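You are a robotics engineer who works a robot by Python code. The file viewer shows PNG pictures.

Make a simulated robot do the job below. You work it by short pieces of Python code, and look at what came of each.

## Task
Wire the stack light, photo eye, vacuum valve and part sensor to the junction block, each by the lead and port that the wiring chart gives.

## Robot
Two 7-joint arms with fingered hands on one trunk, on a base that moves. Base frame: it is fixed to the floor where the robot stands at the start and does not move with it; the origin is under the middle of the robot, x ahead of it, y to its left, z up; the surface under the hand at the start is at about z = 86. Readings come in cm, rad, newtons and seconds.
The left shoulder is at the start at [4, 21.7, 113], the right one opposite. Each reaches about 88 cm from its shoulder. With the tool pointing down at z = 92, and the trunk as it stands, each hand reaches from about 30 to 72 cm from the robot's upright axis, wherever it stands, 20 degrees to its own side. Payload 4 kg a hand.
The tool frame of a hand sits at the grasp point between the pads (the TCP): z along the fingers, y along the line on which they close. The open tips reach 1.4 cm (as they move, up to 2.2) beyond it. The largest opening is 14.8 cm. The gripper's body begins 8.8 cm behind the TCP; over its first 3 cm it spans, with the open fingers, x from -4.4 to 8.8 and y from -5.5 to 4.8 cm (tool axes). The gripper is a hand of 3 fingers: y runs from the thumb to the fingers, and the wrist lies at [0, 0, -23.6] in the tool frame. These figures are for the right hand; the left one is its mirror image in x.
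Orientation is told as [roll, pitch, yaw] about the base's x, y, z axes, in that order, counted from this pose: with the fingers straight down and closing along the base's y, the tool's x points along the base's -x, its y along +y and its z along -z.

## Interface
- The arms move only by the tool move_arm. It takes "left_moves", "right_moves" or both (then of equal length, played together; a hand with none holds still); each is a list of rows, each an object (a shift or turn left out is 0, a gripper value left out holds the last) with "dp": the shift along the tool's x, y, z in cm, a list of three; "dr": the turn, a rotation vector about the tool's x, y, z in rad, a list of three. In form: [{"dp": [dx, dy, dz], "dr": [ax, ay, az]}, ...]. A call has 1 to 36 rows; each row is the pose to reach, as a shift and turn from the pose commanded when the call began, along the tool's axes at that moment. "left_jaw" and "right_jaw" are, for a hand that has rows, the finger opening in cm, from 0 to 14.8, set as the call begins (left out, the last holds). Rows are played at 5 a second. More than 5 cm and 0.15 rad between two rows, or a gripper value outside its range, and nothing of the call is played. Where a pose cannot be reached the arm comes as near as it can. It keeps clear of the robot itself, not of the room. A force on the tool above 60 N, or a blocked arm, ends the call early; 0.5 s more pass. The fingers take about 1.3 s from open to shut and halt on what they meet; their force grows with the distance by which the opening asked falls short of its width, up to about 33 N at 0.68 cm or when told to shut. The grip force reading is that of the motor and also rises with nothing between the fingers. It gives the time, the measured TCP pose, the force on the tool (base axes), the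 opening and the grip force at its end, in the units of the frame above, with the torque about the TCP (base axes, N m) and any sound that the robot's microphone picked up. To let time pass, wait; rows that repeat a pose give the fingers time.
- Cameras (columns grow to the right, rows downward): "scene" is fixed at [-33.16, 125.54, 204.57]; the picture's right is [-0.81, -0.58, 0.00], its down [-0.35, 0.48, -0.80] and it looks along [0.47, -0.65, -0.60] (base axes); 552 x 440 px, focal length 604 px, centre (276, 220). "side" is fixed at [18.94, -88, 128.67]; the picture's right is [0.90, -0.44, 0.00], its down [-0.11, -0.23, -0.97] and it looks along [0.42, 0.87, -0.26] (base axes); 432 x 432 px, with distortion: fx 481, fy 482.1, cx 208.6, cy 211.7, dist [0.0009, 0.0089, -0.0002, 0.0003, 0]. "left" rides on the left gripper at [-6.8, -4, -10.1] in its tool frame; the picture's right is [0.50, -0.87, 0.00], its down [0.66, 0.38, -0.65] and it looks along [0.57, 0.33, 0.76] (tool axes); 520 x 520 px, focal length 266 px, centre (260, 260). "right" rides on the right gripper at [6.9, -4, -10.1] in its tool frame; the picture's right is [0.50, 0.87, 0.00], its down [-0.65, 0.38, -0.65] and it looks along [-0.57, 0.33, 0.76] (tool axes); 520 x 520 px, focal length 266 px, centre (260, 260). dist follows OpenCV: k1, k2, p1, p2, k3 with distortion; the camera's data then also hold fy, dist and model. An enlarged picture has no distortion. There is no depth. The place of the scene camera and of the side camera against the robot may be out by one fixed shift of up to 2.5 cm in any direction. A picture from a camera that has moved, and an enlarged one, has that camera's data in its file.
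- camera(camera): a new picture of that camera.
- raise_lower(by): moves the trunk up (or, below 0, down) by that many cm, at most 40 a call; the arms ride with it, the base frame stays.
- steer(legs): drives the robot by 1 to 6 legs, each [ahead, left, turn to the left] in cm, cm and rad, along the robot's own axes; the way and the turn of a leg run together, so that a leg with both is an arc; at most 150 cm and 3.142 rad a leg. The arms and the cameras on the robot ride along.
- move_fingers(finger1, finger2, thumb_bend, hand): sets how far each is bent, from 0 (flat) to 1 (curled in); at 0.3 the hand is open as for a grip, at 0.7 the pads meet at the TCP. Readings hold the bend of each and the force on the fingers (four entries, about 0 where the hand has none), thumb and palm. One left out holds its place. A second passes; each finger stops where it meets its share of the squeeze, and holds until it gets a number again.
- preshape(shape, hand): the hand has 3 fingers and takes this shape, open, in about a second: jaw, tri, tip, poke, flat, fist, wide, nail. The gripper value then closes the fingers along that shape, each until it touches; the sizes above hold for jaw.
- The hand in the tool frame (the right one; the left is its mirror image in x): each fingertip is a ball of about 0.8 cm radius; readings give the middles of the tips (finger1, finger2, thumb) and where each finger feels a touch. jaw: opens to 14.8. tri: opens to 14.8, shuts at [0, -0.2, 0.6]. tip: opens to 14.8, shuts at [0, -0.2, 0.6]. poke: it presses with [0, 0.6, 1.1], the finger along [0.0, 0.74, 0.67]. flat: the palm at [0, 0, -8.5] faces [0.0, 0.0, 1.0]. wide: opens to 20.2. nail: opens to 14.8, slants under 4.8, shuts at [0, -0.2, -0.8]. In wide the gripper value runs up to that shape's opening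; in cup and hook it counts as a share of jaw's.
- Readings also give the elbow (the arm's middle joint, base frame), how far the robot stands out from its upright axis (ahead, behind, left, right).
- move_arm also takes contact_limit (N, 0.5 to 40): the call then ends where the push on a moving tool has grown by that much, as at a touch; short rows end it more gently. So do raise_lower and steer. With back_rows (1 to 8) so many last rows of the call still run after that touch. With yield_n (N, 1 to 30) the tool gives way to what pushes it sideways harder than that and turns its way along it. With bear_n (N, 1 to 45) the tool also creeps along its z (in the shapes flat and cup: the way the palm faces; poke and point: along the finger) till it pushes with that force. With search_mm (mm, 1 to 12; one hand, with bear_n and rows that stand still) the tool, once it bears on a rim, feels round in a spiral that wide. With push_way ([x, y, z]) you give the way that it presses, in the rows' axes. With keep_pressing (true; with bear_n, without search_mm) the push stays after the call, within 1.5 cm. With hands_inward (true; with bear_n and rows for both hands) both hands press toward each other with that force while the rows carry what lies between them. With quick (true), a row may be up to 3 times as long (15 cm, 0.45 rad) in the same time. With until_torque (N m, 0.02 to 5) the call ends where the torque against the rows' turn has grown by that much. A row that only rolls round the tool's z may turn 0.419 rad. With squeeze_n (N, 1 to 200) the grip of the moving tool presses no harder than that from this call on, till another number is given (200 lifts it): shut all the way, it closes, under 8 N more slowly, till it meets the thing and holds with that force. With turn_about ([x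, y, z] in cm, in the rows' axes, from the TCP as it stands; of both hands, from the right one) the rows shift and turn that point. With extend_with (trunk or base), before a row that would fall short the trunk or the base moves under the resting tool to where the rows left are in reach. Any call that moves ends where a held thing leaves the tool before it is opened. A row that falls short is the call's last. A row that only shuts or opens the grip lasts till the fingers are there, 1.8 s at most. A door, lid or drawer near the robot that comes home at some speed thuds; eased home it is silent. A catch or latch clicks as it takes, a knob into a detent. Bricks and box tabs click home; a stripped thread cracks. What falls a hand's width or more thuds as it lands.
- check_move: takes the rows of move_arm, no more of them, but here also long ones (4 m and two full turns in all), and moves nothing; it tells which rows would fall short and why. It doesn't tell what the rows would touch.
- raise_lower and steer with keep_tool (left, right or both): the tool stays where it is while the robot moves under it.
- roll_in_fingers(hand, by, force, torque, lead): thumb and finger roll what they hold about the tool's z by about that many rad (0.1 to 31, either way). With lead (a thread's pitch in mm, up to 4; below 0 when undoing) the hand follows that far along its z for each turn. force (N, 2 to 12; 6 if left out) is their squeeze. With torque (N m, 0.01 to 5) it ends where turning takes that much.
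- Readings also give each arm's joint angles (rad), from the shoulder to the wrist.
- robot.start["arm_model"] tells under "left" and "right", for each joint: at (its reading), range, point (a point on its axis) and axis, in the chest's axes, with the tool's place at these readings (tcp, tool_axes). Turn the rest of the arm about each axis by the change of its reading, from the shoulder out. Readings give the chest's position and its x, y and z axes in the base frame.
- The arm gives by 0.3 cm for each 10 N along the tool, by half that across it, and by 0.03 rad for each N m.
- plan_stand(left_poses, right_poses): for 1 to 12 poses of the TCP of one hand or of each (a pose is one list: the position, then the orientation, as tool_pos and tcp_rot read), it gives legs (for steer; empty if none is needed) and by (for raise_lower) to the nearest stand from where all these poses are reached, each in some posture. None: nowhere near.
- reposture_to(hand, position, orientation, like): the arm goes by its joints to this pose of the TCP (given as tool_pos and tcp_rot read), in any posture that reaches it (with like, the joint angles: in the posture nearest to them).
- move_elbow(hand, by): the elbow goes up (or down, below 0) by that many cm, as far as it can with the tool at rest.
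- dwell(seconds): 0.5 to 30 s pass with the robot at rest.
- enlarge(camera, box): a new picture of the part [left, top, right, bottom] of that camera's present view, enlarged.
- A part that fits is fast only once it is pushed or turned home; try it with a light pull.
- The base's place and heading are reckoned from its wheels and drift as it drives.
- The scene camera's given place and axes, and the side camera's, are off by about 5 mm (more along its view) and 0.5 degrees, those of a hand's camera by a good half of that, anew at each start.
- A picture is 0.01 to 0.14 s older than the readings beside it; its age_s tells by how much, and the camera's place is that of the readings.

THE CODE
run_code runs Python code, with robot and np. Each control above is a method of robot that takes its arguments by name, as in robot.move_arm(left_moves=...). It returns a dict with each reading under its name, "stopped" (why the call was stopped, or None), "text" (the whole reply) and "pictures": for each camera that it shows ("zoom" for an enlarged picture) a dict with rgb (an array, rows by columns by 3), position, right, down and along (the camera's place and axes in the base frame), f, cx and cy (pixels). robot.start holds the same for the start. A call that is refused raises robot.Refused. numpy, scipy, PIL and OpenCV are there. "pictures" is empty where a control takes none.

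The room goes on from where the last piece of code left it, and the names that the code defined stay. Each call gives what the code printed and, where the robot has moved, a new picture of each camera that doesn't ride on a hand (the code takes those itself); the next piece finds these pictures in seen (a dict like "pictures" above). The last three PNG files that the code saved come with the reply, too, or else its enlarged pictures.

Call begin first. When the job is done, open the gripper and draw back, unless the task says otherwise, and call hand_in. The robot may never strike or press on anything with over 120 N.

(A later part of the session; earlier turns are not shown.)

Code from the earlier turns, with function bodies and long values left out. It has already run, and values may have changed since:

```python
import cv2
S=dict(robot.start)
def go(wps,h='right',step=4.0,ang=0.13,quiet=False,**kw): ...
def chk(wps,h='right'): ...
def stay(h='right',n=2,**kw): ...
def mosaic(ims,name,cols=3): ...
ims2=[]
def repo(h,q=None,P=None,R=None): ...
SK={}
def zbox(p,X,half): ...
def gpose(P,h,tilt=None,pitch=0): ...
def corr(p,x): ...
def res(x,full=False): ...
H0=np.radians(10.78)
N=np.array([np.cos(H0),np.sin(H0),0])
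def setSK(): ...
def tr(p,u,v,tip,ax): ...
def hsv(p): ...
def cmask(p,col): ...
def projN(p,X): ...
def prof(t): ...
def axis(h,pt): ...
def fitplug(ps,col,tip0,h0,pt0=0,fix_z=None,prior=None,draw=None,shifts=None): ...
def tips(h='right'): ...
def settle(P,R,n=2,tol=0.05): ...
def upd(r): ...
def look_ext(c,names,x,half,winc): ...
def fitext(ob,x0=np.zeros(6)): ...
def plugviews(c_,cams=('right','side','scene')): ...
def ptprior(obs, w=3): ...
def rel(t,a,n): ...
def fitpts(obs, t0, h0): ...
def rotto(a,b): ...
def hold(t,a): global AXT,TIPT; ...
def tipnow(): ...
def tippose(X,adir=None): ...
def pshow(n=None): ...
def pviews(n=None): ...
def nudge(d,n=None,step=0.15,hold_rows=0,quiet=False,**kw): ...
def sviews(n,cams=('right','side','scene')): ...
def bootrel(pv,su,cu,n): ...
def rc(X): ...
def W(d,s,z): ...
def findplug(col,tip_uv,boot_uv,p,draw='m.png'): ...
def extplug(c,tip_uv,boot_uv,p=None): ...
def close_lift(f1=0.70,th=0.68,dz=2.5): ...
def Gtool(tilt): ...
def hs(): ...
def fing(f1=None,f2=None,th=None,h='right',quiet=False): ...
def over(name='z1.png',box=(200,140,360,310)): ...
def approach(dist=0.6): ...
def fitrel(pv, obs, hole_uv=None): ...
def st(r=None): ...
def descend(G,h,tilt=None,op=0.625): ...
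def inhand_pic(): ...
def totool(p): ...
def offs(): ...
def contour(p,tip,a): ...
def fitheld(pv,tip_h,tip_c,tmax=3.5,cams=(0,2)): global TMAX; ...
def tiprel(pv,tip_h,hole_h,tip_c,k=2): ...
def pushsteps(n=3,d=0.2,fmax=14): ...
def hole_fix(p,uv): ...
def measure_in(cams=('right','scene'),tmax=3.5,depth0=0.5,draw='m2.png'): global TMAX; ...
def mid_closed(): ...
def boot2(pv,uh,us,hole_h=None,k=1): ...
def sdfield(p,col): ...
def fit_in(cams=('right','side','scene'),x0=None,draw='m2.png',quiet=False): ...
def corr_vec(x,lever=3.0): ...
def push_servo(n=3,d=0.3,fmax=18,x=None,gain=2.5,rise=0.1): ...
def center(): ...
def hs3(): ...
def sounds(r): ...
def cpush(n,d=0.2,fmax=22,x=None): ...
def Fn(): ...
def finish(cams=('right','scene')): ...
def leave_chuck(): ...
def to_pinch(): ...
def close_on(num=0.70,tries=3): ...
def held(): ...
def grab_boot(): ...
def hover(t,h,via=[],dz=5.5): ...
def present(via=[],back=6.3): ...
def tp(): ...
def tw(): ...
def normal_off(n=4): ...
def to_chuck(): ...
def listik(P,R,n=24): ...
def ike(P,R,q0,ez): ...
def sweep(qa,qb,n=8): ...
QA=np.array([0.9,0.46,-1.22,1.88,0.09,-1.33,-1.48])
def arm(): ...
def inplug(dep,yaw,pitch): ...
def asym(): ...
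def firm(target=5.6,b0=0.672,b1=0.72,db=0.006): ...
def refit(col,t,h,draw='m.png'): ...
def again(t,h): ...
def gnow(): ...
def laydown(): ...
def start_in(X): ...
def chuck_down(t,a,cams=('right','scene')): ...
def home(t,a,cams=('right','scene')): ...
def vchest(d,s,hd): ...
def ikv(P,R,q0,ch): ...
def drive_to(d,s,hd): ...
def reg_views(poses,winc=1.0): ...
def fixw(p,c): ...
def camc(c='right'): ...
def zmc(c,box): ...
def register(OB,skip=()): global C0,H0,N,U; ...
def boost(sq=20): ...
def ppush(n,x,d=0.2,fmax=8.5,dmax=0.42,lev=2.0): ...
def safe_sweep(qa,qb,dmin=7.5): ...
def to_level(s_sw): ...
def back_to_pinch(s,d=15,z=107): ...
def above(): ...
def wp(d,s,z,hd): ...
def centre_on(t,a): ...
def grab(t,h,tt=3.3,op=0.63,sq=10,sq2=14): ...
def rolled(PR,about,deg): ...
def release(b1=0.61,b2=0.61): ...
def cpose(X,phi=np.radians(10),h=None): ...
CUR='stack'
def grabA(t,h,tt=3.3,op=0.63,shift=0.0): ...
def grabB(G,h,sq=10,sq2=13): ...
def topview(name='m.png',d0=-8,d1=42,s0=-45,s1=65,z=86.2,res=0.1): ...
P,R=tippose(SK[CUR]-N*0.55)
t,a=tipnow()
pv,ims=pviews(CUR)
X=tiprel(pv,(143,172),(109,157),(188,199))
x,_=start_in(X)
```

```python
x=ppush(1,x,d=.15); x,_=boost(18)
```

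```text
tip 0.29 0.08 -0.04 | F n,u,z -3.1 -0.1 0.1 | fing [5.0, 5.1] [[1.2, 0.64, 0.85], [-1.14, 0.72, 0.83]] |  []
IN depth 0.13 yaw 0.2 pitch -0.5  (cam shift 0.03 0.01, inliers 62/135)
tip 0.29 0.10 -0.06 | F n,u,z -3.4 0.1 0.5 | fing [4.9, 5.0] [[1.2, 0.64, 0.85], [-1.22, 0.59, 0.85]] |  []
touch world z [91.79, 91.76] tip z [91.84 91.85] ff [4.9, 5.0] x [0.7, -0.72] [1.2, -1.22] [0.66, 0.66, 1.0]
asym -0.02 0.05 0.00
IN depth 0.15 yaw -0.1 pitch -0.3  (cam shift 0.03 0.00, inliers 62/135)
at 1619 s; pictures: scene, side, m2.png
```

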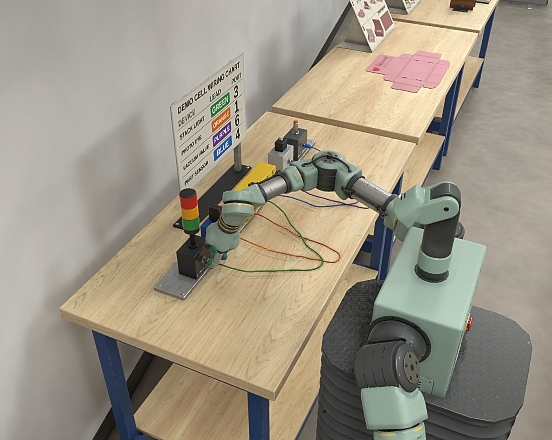

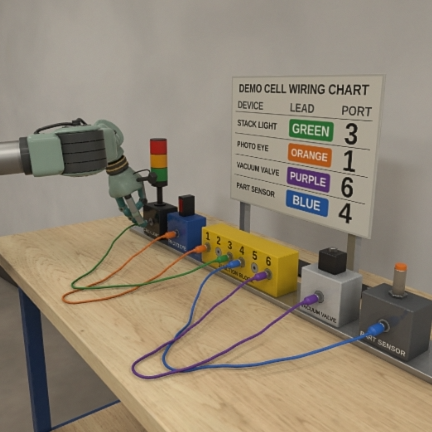

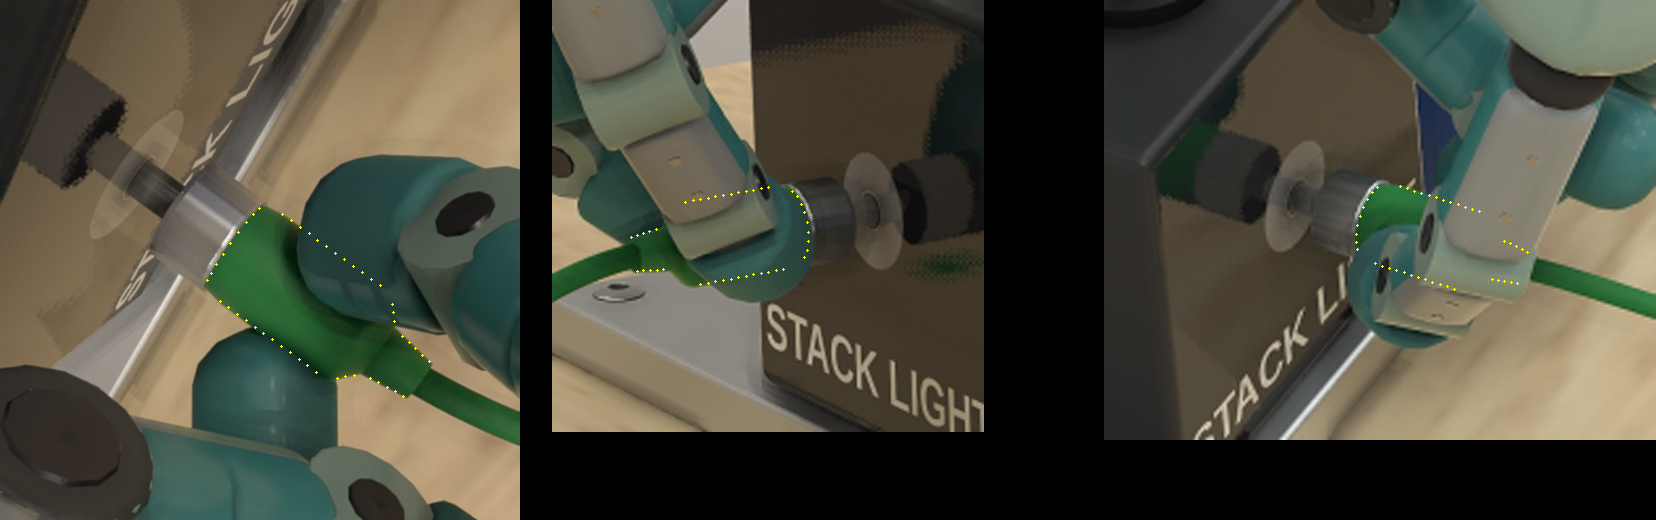

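```python
x,_=boost(21)
sqz=np.mean(S['right_finger forces'][:2]); print(sqz)
x=ppush(7,x,d=0.18,fmax=min(8.5,1.15*sqz+0.3),dmax=0.41); tw(); print('asym %.2f %.2f %.2f'%asym())
```

```text
tip 0.30 0.12 -0.05 | F n,u,z -2.9 0.2 0.3 | fing [7.2, 7.6] [[0.92, 0.6, 0.66], [-1.47, 0.64, 0.83]] |  []
touch world z [91.78, 91.73] tip z [92.04 91.86] ff [7.2, 7.6] x [0.37, -0.97] [0.92, -1.47] [0.68, 0.65, 1.0]
asym -0.55 -0.04 -0.17
IN depth 0.19 yaw -5.4 pitch -0.2  (cam shift 0.03 0.00, inliers 62/135)
7.4
tip 0.40 -0.07 -0.02 | F n,u,z -4.7 0.3 0.2 | fing [6.9, 7.8] [[0.85, 0.65, 0.67], [-1.65, 0.5, 0.9]] |  []
IN depth 0.22 yaw -3.8 pitch 0.3  (cam shift -0.01 0.09, inliers 61/135)
tip 0.68 0.01 0.00 | F n,u,z -5.5 0.7 0.5 | fing [7.0, 8.1] [[0.85, 0.65, 0.67], [-1.6, 0.68, 0.92]] |  []
IN depth 0.25 yaw -2.7 pitch 1.0  (cam shift -0.01 -0.02, inliers 60/135)
tip 0.79 -0.28 0.00 | F n,u,z -6.5 0.5 0.6 | fing [7.0, 8.2] [[0.85, 0.65, 0.67], [-1.55, 0.79, 0.91]] |  []
IN depth 0.33 yaw -0.6 pitch 0.5  (cam shift -0.02 0.14, inliers 58/135)
tip 0.86 -0.23 0.06 | F n,u,z -8.4 0.2 0.7 | fing [7.4, 8.3] [[0.78, 0.81, 0.74], [-1.71, 0.9, 0.94]] |  []
IN depth 0.38 yaw -0.7 pitch 1.5  (cam shift 0.11 0.06, inliers 60/135)
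tip 1.05 -0.28 0.05 | F n,u,z -9.2 -0.2 0.6 | fing [7.4, 8.3] [[0.78, 0.81, 0.74], [-1.64, 1.1, 0.97]] |  []
IN depth 0.41 yaw 0.9 pitch 1.5  (cam shift 0.08 -0.05, inliers 59/135)
touch world z [91.86, 91.69] tip z [92.   91.68] ff [7.4, 8.3] x [0.3, -1.11] [0.78, -1.64] [0.68, 0.62, 1.0]
asym -0.86 -0.29 -0.23
at 1626 s; pictures: scene, side, m2.png
```

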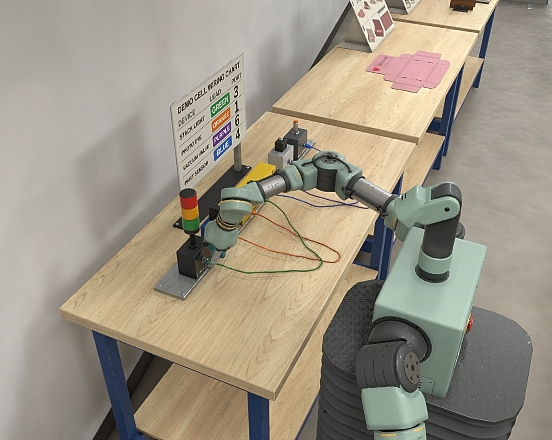

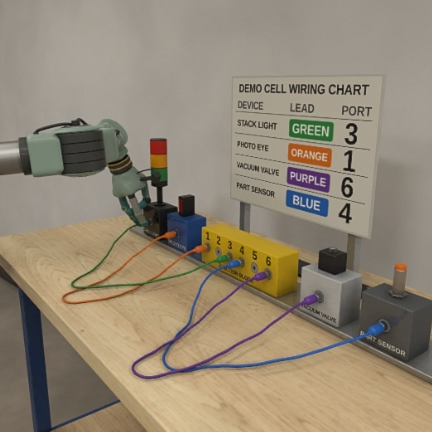

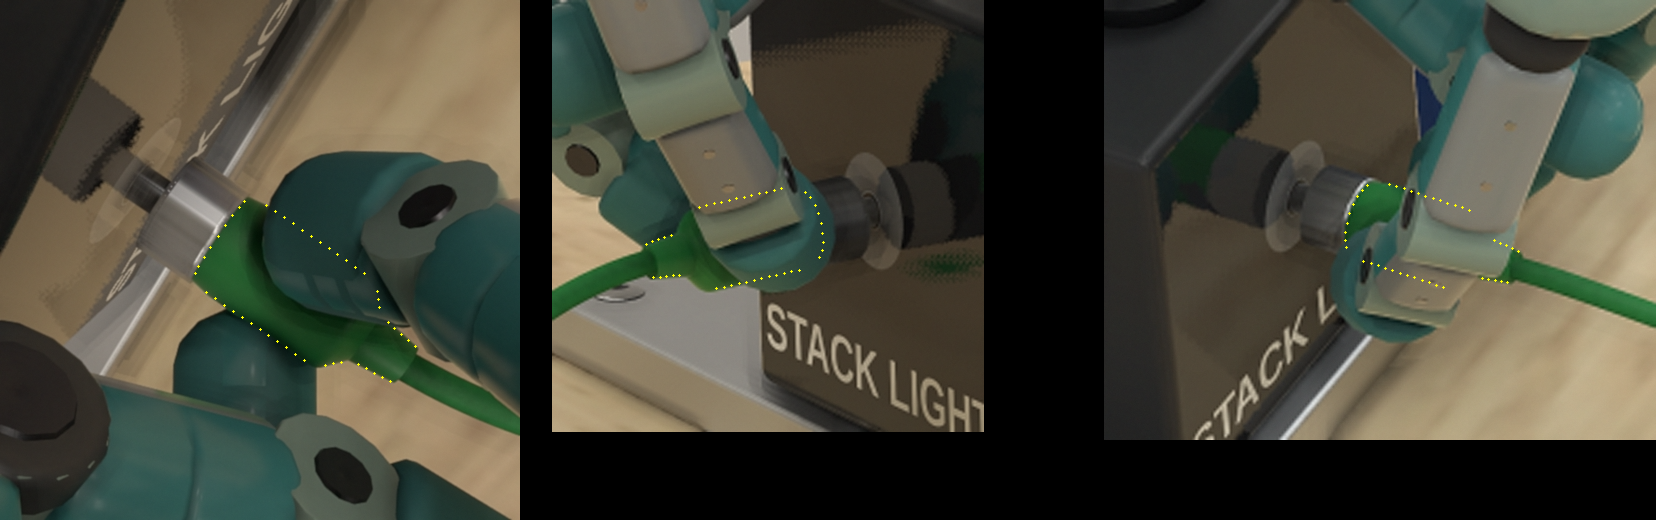

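```python
x,(tin,ain)=release(0.63,0.575)
```

```text
tip 0.92 -0.30 0.12 | F n,u,z -5.3 0.3 0.4 | fing [6.2, 7.3] [[0.67, 0.65, 0.66], [-1.7, 0.79, 1.0]] |  []
tip 0.93 -0.33 -0.03 | F n,u,z -3.0 0.7 0.3 | fing [5.8, 7.2] [[0.68, 0.54, 0.68], [-1.77, 0.85, 1.01]] |  []
tip 0.93 -0.34 -0.03 | F n,u,z -2.3 1.1 -0.3 | fing [5.8, 7.1] [[0.68, 0.54, 0.68], [-1.77, 0.85, 1.01]] |  []
no touch [0.1, 0.2]
bend [0.63, 0.57, 1.0] tips [[1.82, 1.08, 0.49], [-2.74, 1.58, 0.68]] ff [0.1, 0.0] 0.0 touch None F [0.0, -0.35, 0.32] z [92.01 91.63]
IN depth 0.42 yaw 1.2 pitch 1.6  (cam shift -0.04 0.01, inliers 72/135)
at 1631 s; pictures: scene, side, m2.png
```

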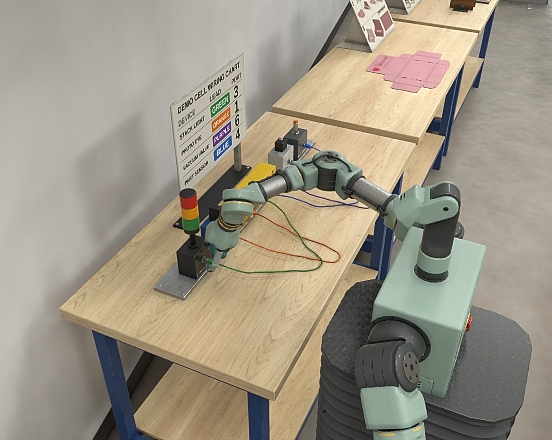

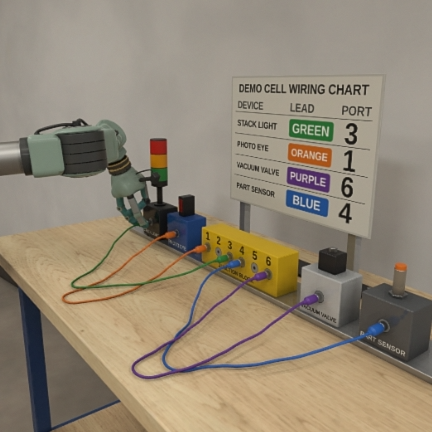

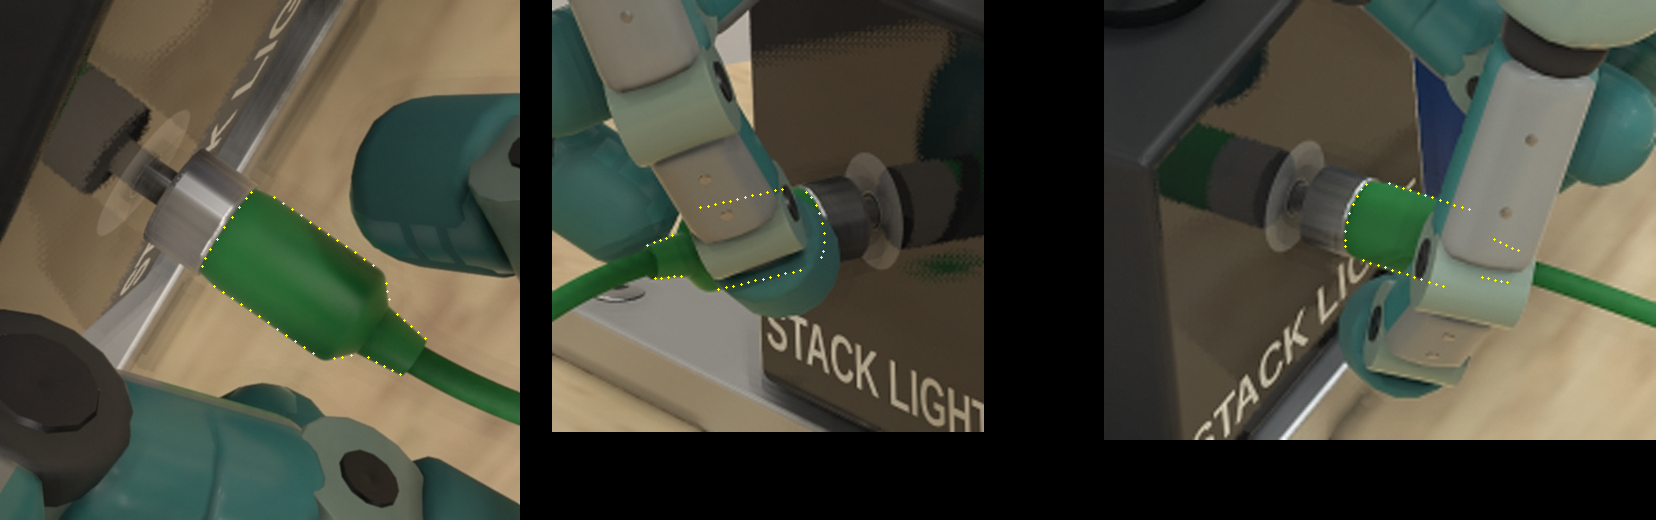

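```python
print(QA); centre_on(tin,ain); hs()
```

```text
[ 0.9   0.46 -1.22  1.88  0.09 -1.33 -1.48]
shift 0.3653862235576243
bend [0.63, 0.57, 1.0] tips [[1.82, 1.08, 0.49], [-2.74, 1.58, 0.68]] ff [0.0, 0.1] 0.0 touch None F None z [92.1  91.72]
at 1632 s; pictures: scene, side
```

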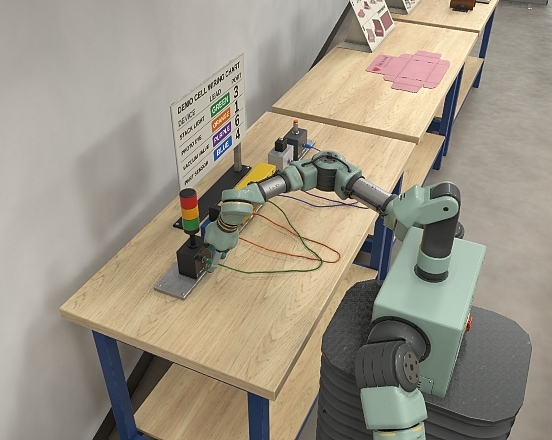

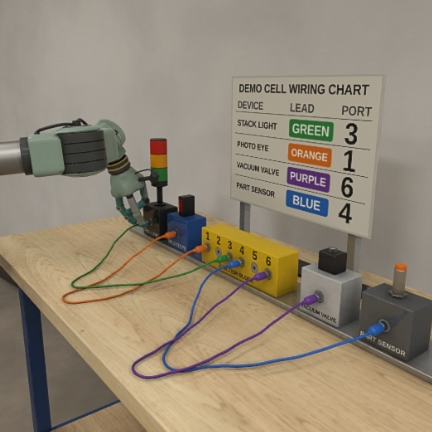

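```python
fing(0.58,0.57,quiet=True)
nudge(-N*1.0+np.array([0,0,2.0]),step=0.8,quiet=True); nudge(-N*8+np.array([0,0,9]),step=2,quiet=True); print(rc(gnow()))
fing(0.5,0.5,quiet=True); fing(None,None,0.5,quiet=True); upd(robot.dwell(seconds=1))
upd(robot.preshape(shape='tip',hand='right')); stay(n=2,right_jaw=3.6); tp()
go([gpose(W(15,20,107),H0)],step=3,ang=0.1,quiet=True); arm()
qc,e=ike(*cpose(W(11,20,107)),QA,110); print(e); safe_sweep(np.array(S['right_joint angles']),qc)
x,(tin,ain)=fit_in(cams=('side','scene'))
```

```text
[ 12.01  35.99 103.12]
[0.61, 0.61, 0.6] [[2.26, 1.17, 0.46], [-2.21, 1.21, 0.58], [0.0, -2.61, 0.47]] 3.68
q [2.035, 0.96, -1.641, 1.943, -2.14, 1.855, 0.387] elbow [ 40.9  -1.7 123.6] wrist [ 24.4  19.7 129.6] F [0.1, -0.2, 0.7] None
3.866819366919148e-14
sweep d 10..21 s 20..42 z 106..121 to [ 1.37  1.16 -1.41  2.46  0.59 -1.55 -1.22]
IN depth 0.43 yaw 1.4 pitch 1.6  (cam shift -0.00 0.00, inliers 86/86)
at 1644 s; pictures: scene, side, m2.png
```

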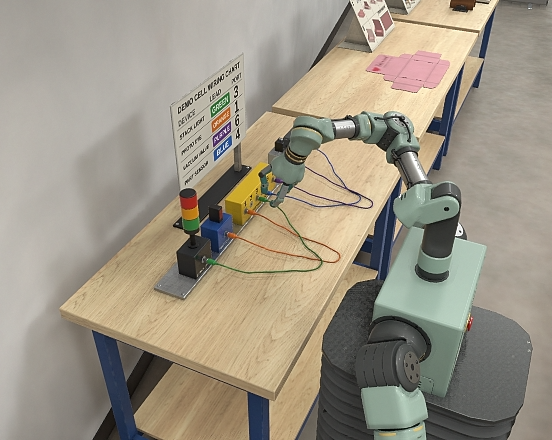

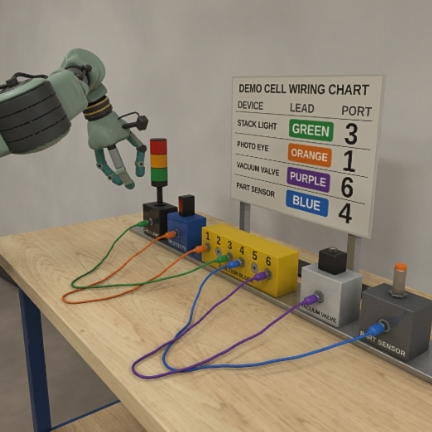

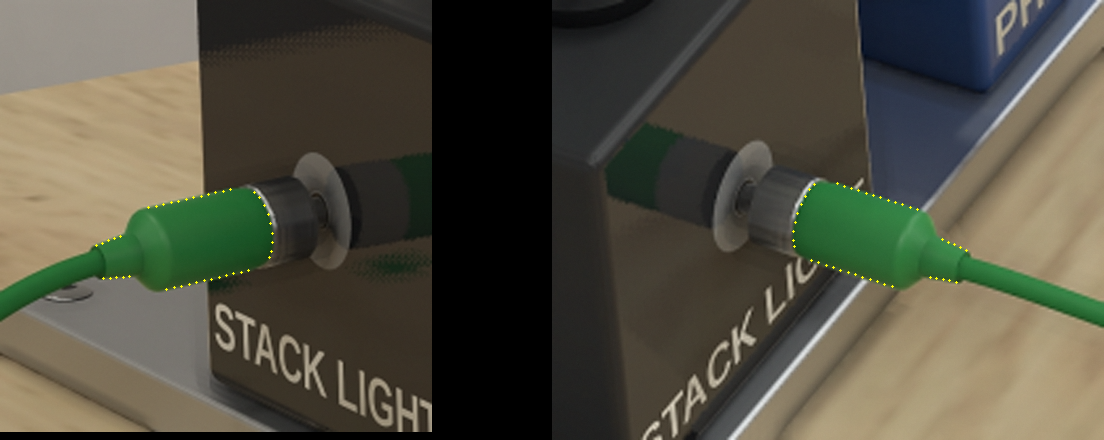

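```python
repo('right',qc); arm()
r=chk([cpose(W(10,36,104)),cpose(SK[CUR]-N*5+[0,0,9]),cpose(SK[CUR]-N*3+[0,0,4]),cpose(SK[CUR]-N*2.0)])
assert 'fall short' not in r['text']
go([cpose(W(10,36,104))],step=2.5,ang=0.1,quiet=True); arm()
above()
```

```text
right pos [52.59, 14.01, 107.11] rot [-1.397, -0.002, 1.76] F [-0.6, 0.1, 0.0] w 3.69 g 0.1 stop None t 1649.7
  q [1.377, 1.178, -1.412, 2.478, 0.586, -1.548, -1.211] elbow [23.99, -17.68, 110.24]
q [1.377, 1.178, -1.412, 2.478, 0.586, -1.548, -1.211] elbow [ 45.5  -5.9 110.2] wrist [ 35.3  19.7 111.3] F [-0.6, 0.1, 0.0] None
every row is in reach
right fingertips at the last pose, as now bent (base frame): [[59.2, 29.3, 90.1], [58.3, 33.8, 90.1], [59.4, 31.7, 94.0]]
q [1.243, 0.597, -1.377, 2.414, 0.768, -2.255, -0.929] elbow [ 31.5   8.3 103.3] wrist [ 34.4  35.9 108.5] F [0.5, 0.4, -0.7] None
every row is in reach
right fingertips at the last pose, as now bent (base frame): [[59.2, 29.2, 90.2], [58.4, 33.7, 90.2], [59.5, 31.6, 94.0]]
q [1.264, 0.606, -1.491, 2.21, 0.552, -1.957, -0.998] elbow [ 31.6   8.3 103.9] wrist [ 29.4  36.1 104.9] F [-0.5, -0.9, -0.5] None
q [1.227, 0.595, -1.593, 2.084, 0.379, -1.801, -0.976] elbow [ 32.2   8.6 102.1] wrist [27.4 36.1 99.8] F [0.8, 0.8, 1.0] None
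at 1655 s; pictures: scene, side, m.png
```

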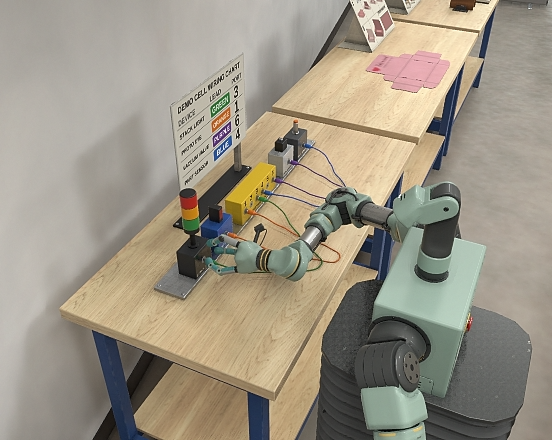

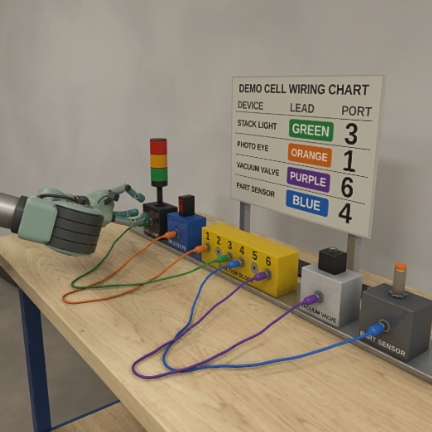

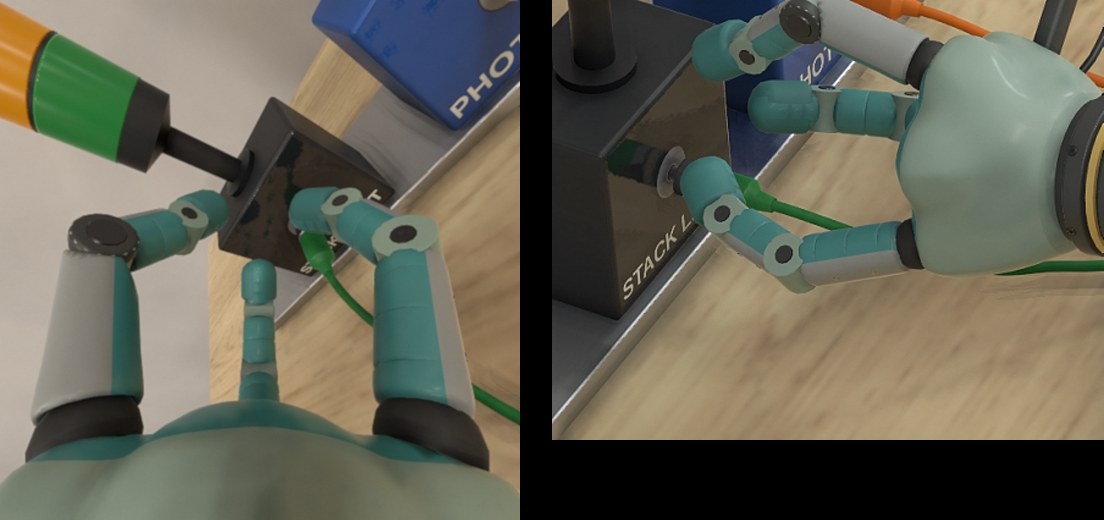

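```python
x,(t,a)=chuck_down(tin,ain)
```

```text
q [1.192, 0.59, -1.623, 2.039, 0.307, -1.758, -0.958] elbow [ 32.    9.  100.8] wrist [27.1 36.  97.4] F [0.3, 1.0, 0.6] None
q [1.164, 0.585, -1.641, 2.016, 0.264, -1.742, -0.942] elbow [ 32.6   9.1 100.4] wrist [27.3 36.  95.7] F [-0.2, 0.5, 0.2] None
tips [[2.31, 1.31, 0.59], [-2.27, 1.33, 0.56], [0.01, -2.58, 0.6]] ff [0.0, 0.1, 0.0, 0.0, 0.1, 0.1] w 3.69 F nuz -0.1 0.5 0.2 T [0.01, 0.0, -0.01]
IN depth 0.42 yaw 1.5 pitch 1.5  (cam shift 0.06 -0.09, inliers 86/86)
centre off [ 0.07 -0.05  0.11]
at 1658 s; pictures: scene, side, m2.png
```

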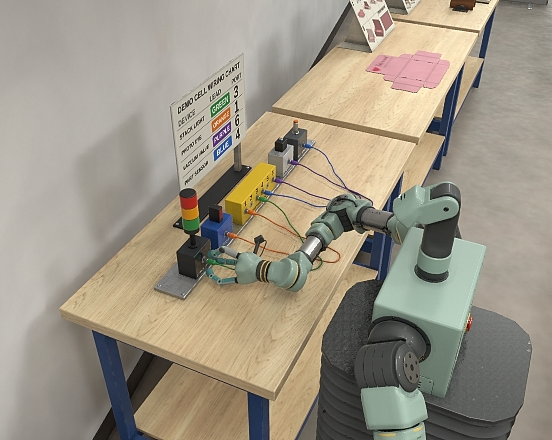

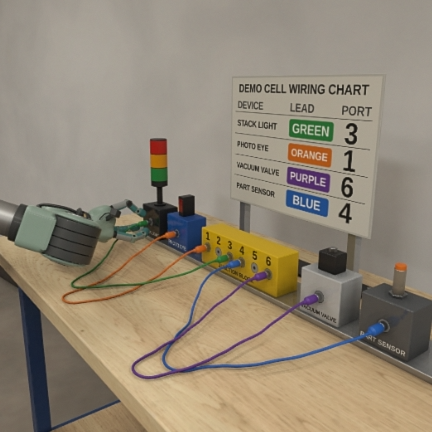

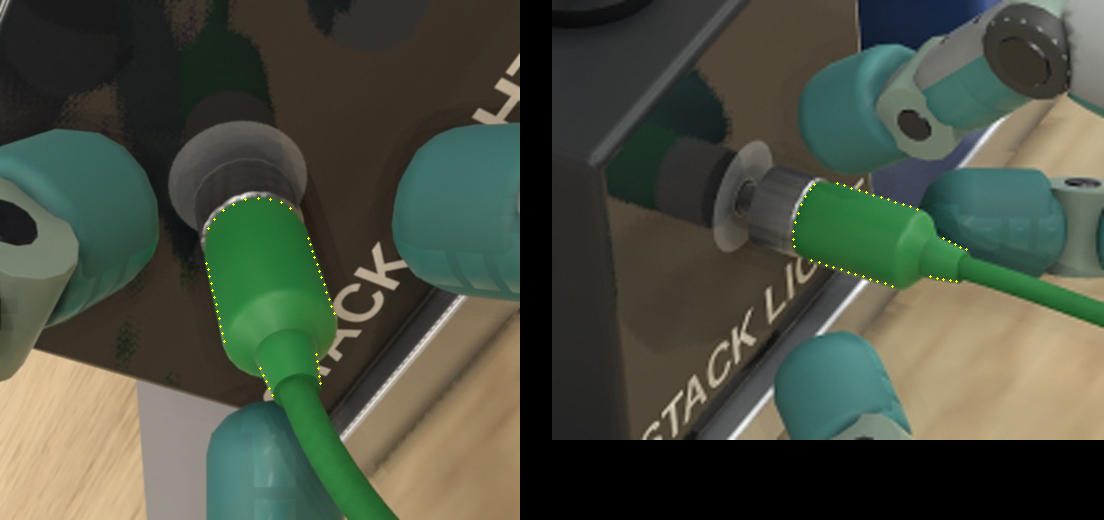

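```python
ok=home(t,a); print(ok); arm()
```

```text
tips [[0.99, 0.57, 0.5], [-1.04, 0.56, 0.5], [0.0, -1.18, 0.39]] ff [21.2, 21.8, 0.0, 0.1, 23.1, 0.0] w 1.28 F nuz 0.9 0.1 0.4 T [0.03, -0.05, 0.03]
IN depth 0.41 yaw 1.8 pitch 2.1  (cam shift -0.03 -0.10, inliers 43/86)
tips [[1.13, 0.62, 0.5], [-1.01, 0.65, 0.45], [0.0, -1.18, 0.39]] ff [22.3, 22.5, 0.1, 0.0, 23.0, 0.0] w 1.29 F nuz -1.4 -1.0 0.1 T [-0.01, -0.03, 0.01]
   []
IN depth 0.42 yaw 1.6 pitch 2.0  (cam shift -0.01 0.08, inliers 41/86)
tips [[1.03, 0.61, 0.46], [-1.01, 0.65, 0.45], [0.0, -1.18, 0.39]] ff [23.3, 22.9, 0.0, 0.0, 23.2, 0.1] w 1.31 F nuz -4.8 -0.9 0.2 T [0.02, -0.01, -0.02]
   []
IN depth 0.42 yaw 1.1 pitch 1.7  (cam shift -0.02 0.09, inliers 43/86)
tips [[1.04, 0.64, 0.44], [-1.03, 0.57, 0.51], [0.0, -1.18, 0.39]] ff [24.4, 23.4, 0.0, 0.0, 24.5, 0.0] w 1.27 F nuz -9.2 -1.4 0.2 T [0.03, -0.04, -0.03]
   []
IN depth 0.44 yaw -0.5 pitch 0.8  (cam shift -0.01 0.06, inliers 42/86)
tips [[1.04, 0.64, 0.44], [-1.03, 0.57, 0.51], [0.0, -1.18, 0.39]] ff [25.3, 23.8, 0.0, 0.0, 24.9, 0.1] w 1.28 F nuz -11.8 -1.3 0.2 T [-0.04, 0.02, -0.05]
   []
IN depth 0.49 yaw -1.3 pitch 0.4  (cam shift -0.05 -0.05, inliers 42/86)
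tips [[1.04, 0.64, 0.44], [-1.03, 0.57, 0.51], [0.0, -1.18, 0.39]] ff [25.0, 23.7, 0.1, 0.0, 24.9, 0.0] w 1.28 F nuz -11.1 -1.3 0.6 T [0.02, -0.05, -0.01]
   ['heard: snap']
IN depth 0.78 yaw -1.0 pitch 0.4  (cam shift 0.01 0.03, inliers 42/86)
tips [[1.04, 0.64, 0.44], [-1.03, 0.57, 0.51], [0.0, -1.18, 0.39]] ff [24.9, 24.3, 0.0, 0.1, 24.4, 0.1] w 1.28 F nuz -11.1 -1.0 0.4 T [-0.03, 0.01, -0.01]
[]
tips [[1.04, 0.64, 0.44], [-1.03, 0.57, 0.51], [-0.02, -1.14, 0.5]] ff [23.0, 22.8, 0.1, 0.0, 20.7, 0.1] w 1.28 F nuz 2.8 0.1 -2.0 T [-0.03, -0.03, 0.04]
IN depth 0.92 yaw -0.2 pitch -1.2  (cam shift 0.04 -0.07, inliers 40/86)
tips [[2.21, 1.22, 0.6], [-2.34, 1.27, 0.6], [-0.02, -2.57, 0.57]] ff [0.1, 0.1, 0.1, 0.0, 0.0, 0.1] w 3.53 F nuz -0.1 -0.4 -0.8 T [-0.02, 0.0, 0.01]
[]
IN depth 0.91 yaw -0.4 pitch -1.4  (cam shift 0.02 -0.07, inliers 77/86)
True
q [1.173, 0.581, -1.635, 1.995, 0.264, -1.717, -0.953] elbow [ 32.6   9.1 100.4] wrist [26.3 36.  96. ] F [0.2, -0.2, 0.8] None
at 1671 s; pictures: scene, side, m2.png
```

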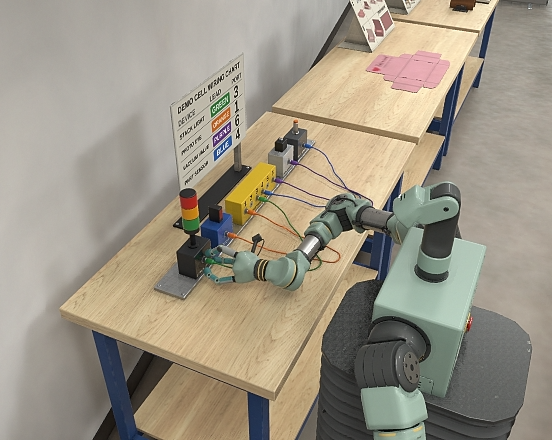

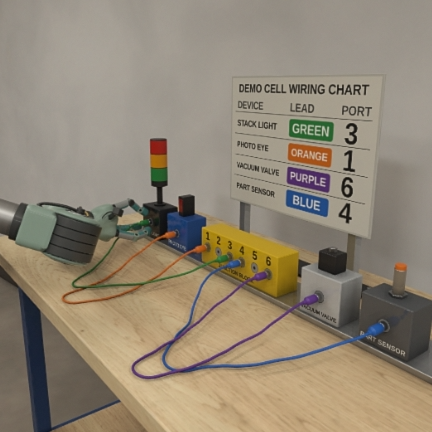

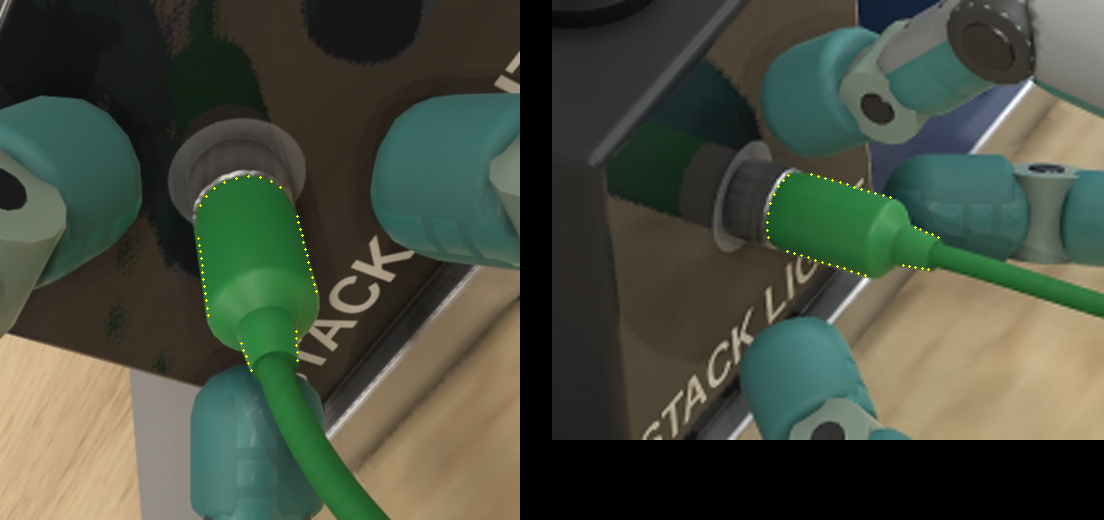

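```python
leave_chuck()
w=[cpose(W(12,36,106)),cpose(W(14,30,114))]
r=chk(w); assert 'fall short' not in r['text']
go(w,step=2.5,ang=0.1,quiet=True); arm()
stay(n=4,right_jaw=9,squeeze_n=200); upd(robot.dwell(seconds=3))
plan=[('stack','green'),('eye','orange'),('1','orange'),('3','green'),('4','blue'),('6','purple'),('valve','purple'),('sensor','blue')]
ims=[];ims2=[]
for CUR,COL in plan:
    print(CUR,COL,end=' ')
    try: fit_in(cams=('side','scene'),draw=None)
    except Exception as e: print(e)
    v=plugviews(SK[CUR]-N*1.5,('side','scene')); ims.append(v[0]['rgb']); ims2.append(v[1]['rgb'])
mosaic(ims,'m.png',4); mosaic(ims2,'m2.png',4)
mosaic([zmc('side',[190,200,310,320])['rgb'],zmc('scene',[215,150,295,230])['rgb'],zmc('side',[220,65,395,240])['rgb']],'m3.png',3)
```

```text
right pos [55.26, 30.82, 100.0] rot [-1.394, 0.002, 1.757] F [-0.5, -0.7, 0.3] w 3.53 g 0.0 stop None t 1673.1
right hand would fall short: row 3, 4 (row 3: joint 4 at its end (1 is at the shoulder); short by 3.4 cm and 0.0 rad; the last pose is in reach with the trunk moved by -10.0 cm; with extend_with the robot looks for a place from which the rows are in reach)
right fingertips at the last pose, as now bent (base frame): [[48.4, 21.2, 112.6], [47.6, 25.6, 112.6], [48.7, 23.4, 116.4]]
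Traceback (most recent call last):
  File "code248", line 3, in <module>
    r=chk(w); assert 'fall short' not in r['text']
                     ^^^^^^^^^^^^^^^^^^^^^^^^^^^^^
AssertionError
at 1673 s; pictures: scene, side
```

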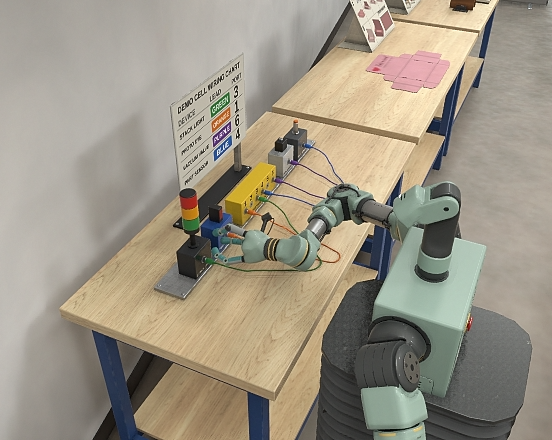

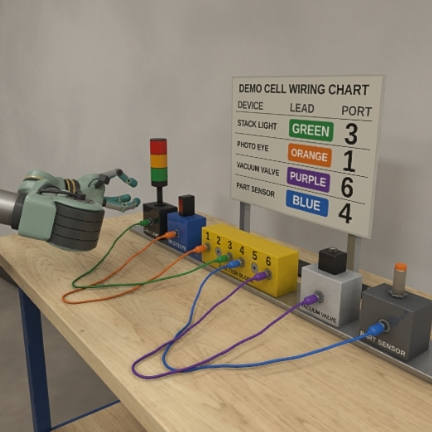

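```python
w=[cpose(W(10,36,104))]
r=chk(w); assert 'fall short' not in r['text']
go(w,step=2.5,ang=0.1,quiet=True); arm()
upd(robot.raise_lower(by=10)); arm()
stay(n=4,right_jaw=9,squeeze_n=200); upd(robot.dwell(seconds=3))
plan=[('stack','green'),('eye','orange'),('1','orange'),('3','green'),('4','blue'),('6','purple'),('valve','purple'),('sensor','blue')]
ims=[];ims2=[]
for CUR,COL in plan:
    print(CUR,COL,end=' ')
    try: fit_in(cams=('side','scene'),draw=None)
    except Exception as e: print(e)
    v=plugviews(SK[CUR]-N*1.5,('side','scene')); ims.append(v[0]['rgb']); ims2.append(v[1]['rgb'])
mosaic(ims,'m.png',4); mosaic(ims2,'m2.png',4)
mosaic([zmc('side',[190,200,310,320])['rgb'],zmc('scene',[215,150,295,230])['rgb'],zmc('side',[220,65,395,240])['rgb']],'m3.png',3)
```

```text
every row is in reach
right fingertips at the last pose, as now bent (base frame): [[51.2, 27.9, 102.6], [50.4, 32.3, 102.6], [51.5, 30.1, 106.4]]
q [1.23, 0.597, -1.375, 2.412, 0.754, -2.251, -0.935] elbow [ 31.9   8.4 103.1] wrist [ 34.3  35.9 108.3] F [-0.1, 0.1, 0.6] None
q [1.239, 0.602, -1.388, 2.414, 0.742, -2.234, -0.937] elbow [ 31.4   8.4 113.2] wrist [ 34.3  35.8 118.1] F [0.1, 0.1, 0.1] None
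stack green IN depth 0.93 yaw -0.2 pitch -1.0  (cam shift -0.00 -0.00, inliers 86/86)
eye orange IN depth 0.91 yaw 1.0 pitch 0.5  (cam shift -0.00 -0.00, inliers 86/86)
1 orange IN depth 0.91 yaw 0.5 pitch 0.6  (cam shift 0.00 0.00, inliers 83/86)
3 green IN depth 0.90 yaw -0.3 pitch 0.6  (cam shift -0.00 -0.00, inliers 42/86)
4 blue IN depth 0.83 yaw 2.0 pitch -2.0  (cam shift 0.00 0.00, inliers 31/86)
6 purple IN depth 0.91 yaw 0.8 pitch -0.1  (cam shift 0.01 0.00, inliers 43/86)
valve purple IN depth 0.83 yaw -0.2 pitch 0.3  (cam shift 0.00 0.00, inliers 82/92)
sensor blue IN depth 0.92 yaw -0.3 pitch 1.2  (cam shift 0.00 0.00, inliers 89/92)
at 1681 s; pictures: scene, side, m.png, m3.png
```

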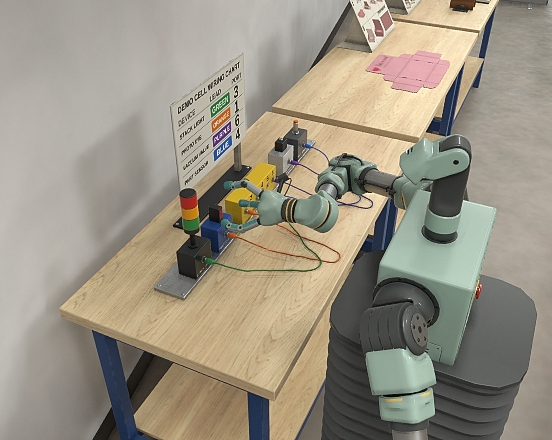

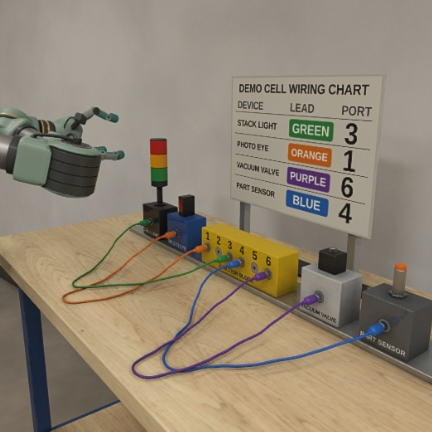

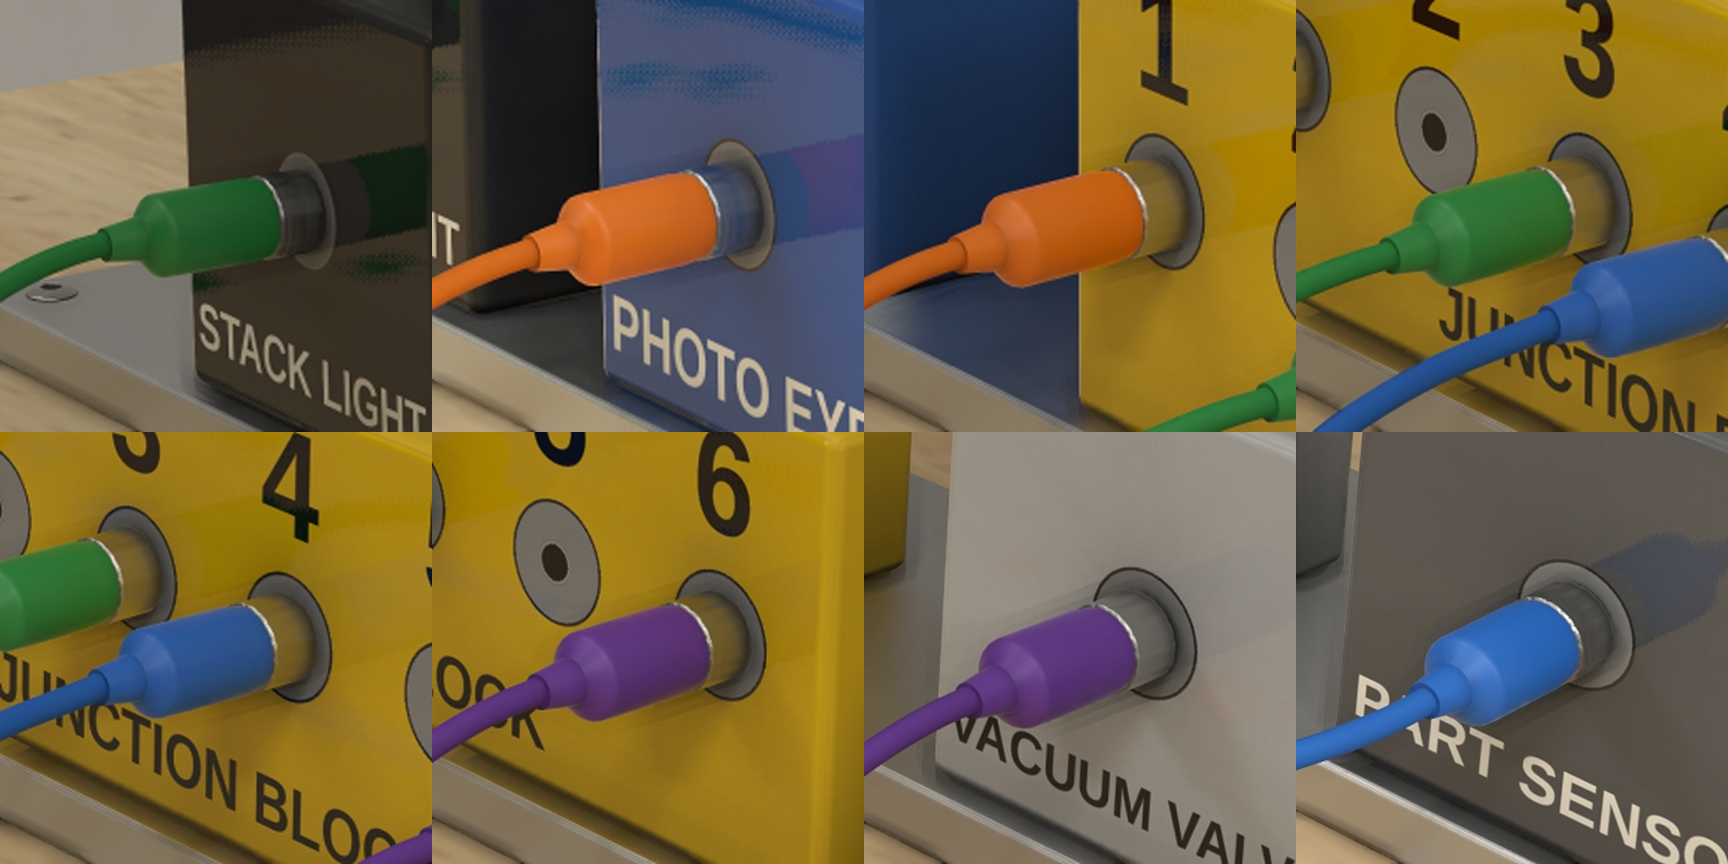

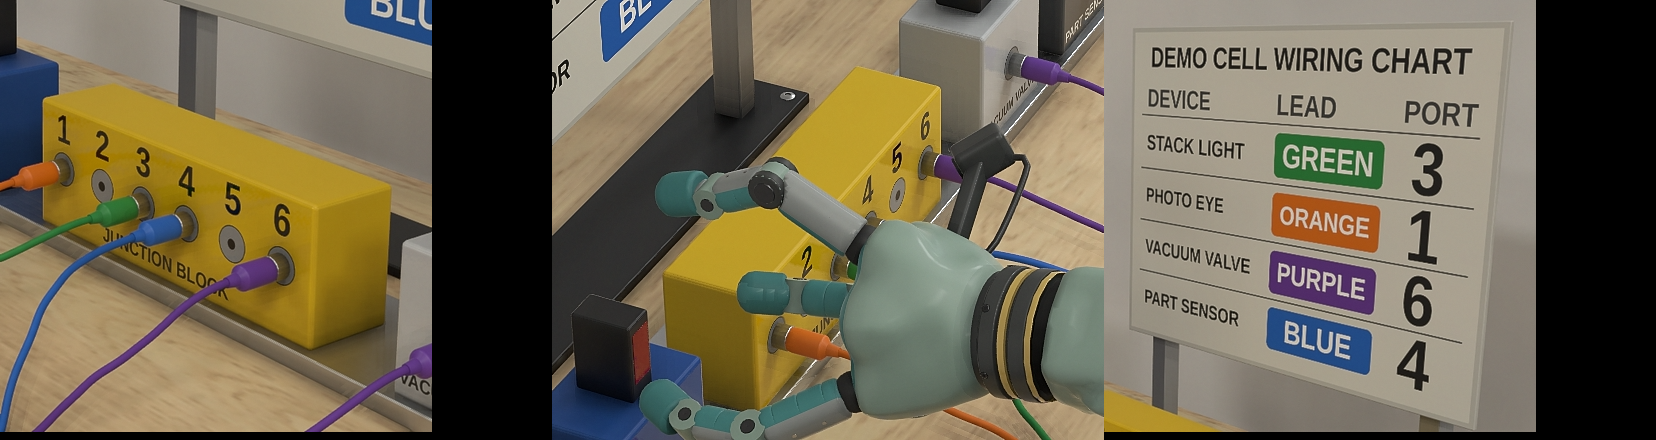

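```python
r=upd(robot.steer(legs=[[-25,0,0]])); print(r.get('stopped'))
upd(robot.dwell(seconds=2))
ims=[];ims2=[]
for CUR,COL in plan:
    print(CUR,COL,end=' ')
    try: fit_in(cams=('side','scene'),draw=None)
    except Exception as e: print(e)
for CUR in ['3','4','6','valve','sensor']:
    for c,L,hf in (('side',ims,10),('scene',ims2,7)):
        L.append(zmc(c,zbox(camc(c),SK[CUR]-N*0.7,hf))['rgb'])
mosaic([cv2.resize(np.array(i).astype(np.uint8),(380,380)) for i in ims+ims2],'m.png',5)
```

```text
None
stack green IN depth 0.92 yaw -0.2 pitch -1.0  (cam shift -0.00 0.00, inliers 86/86)
eye orange IN depth 0.90 yaw 0.9 pitch 0.4  (cam shift 0.00 0.00, inliers 86/86)
1 orange IN depth 0.91 yaw 0.5 pitch 0.6  (cam shift 0.00 0.00, inliers 83/86)
3 green IN depth 0.91 yaw -0.3 pitch 0.6  (cam shift -0.00 0.00, inliers 76/86)
4 blue IN depth 0.90 yaw -0.4 pitch -0.8  (cam shift -0.00 0.00, inliers 59/86)
6 purple IN depth 0.92 yaw 0.6 pitch -0.0  (cam shift -0.00 -0.00, inliers 56/86)
valve purple IN depth 0.84 yaw -0.2 pitch 0.3  (cam shift -0.00 0.00, inliers 83/92)
sensor blue IN depth 0.92 yaw -0.3 pitch 1.1  (cam shift -0.00 -0.00, inliers 89/92)
at 1685 s; pictures: scene, side, m.png
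```

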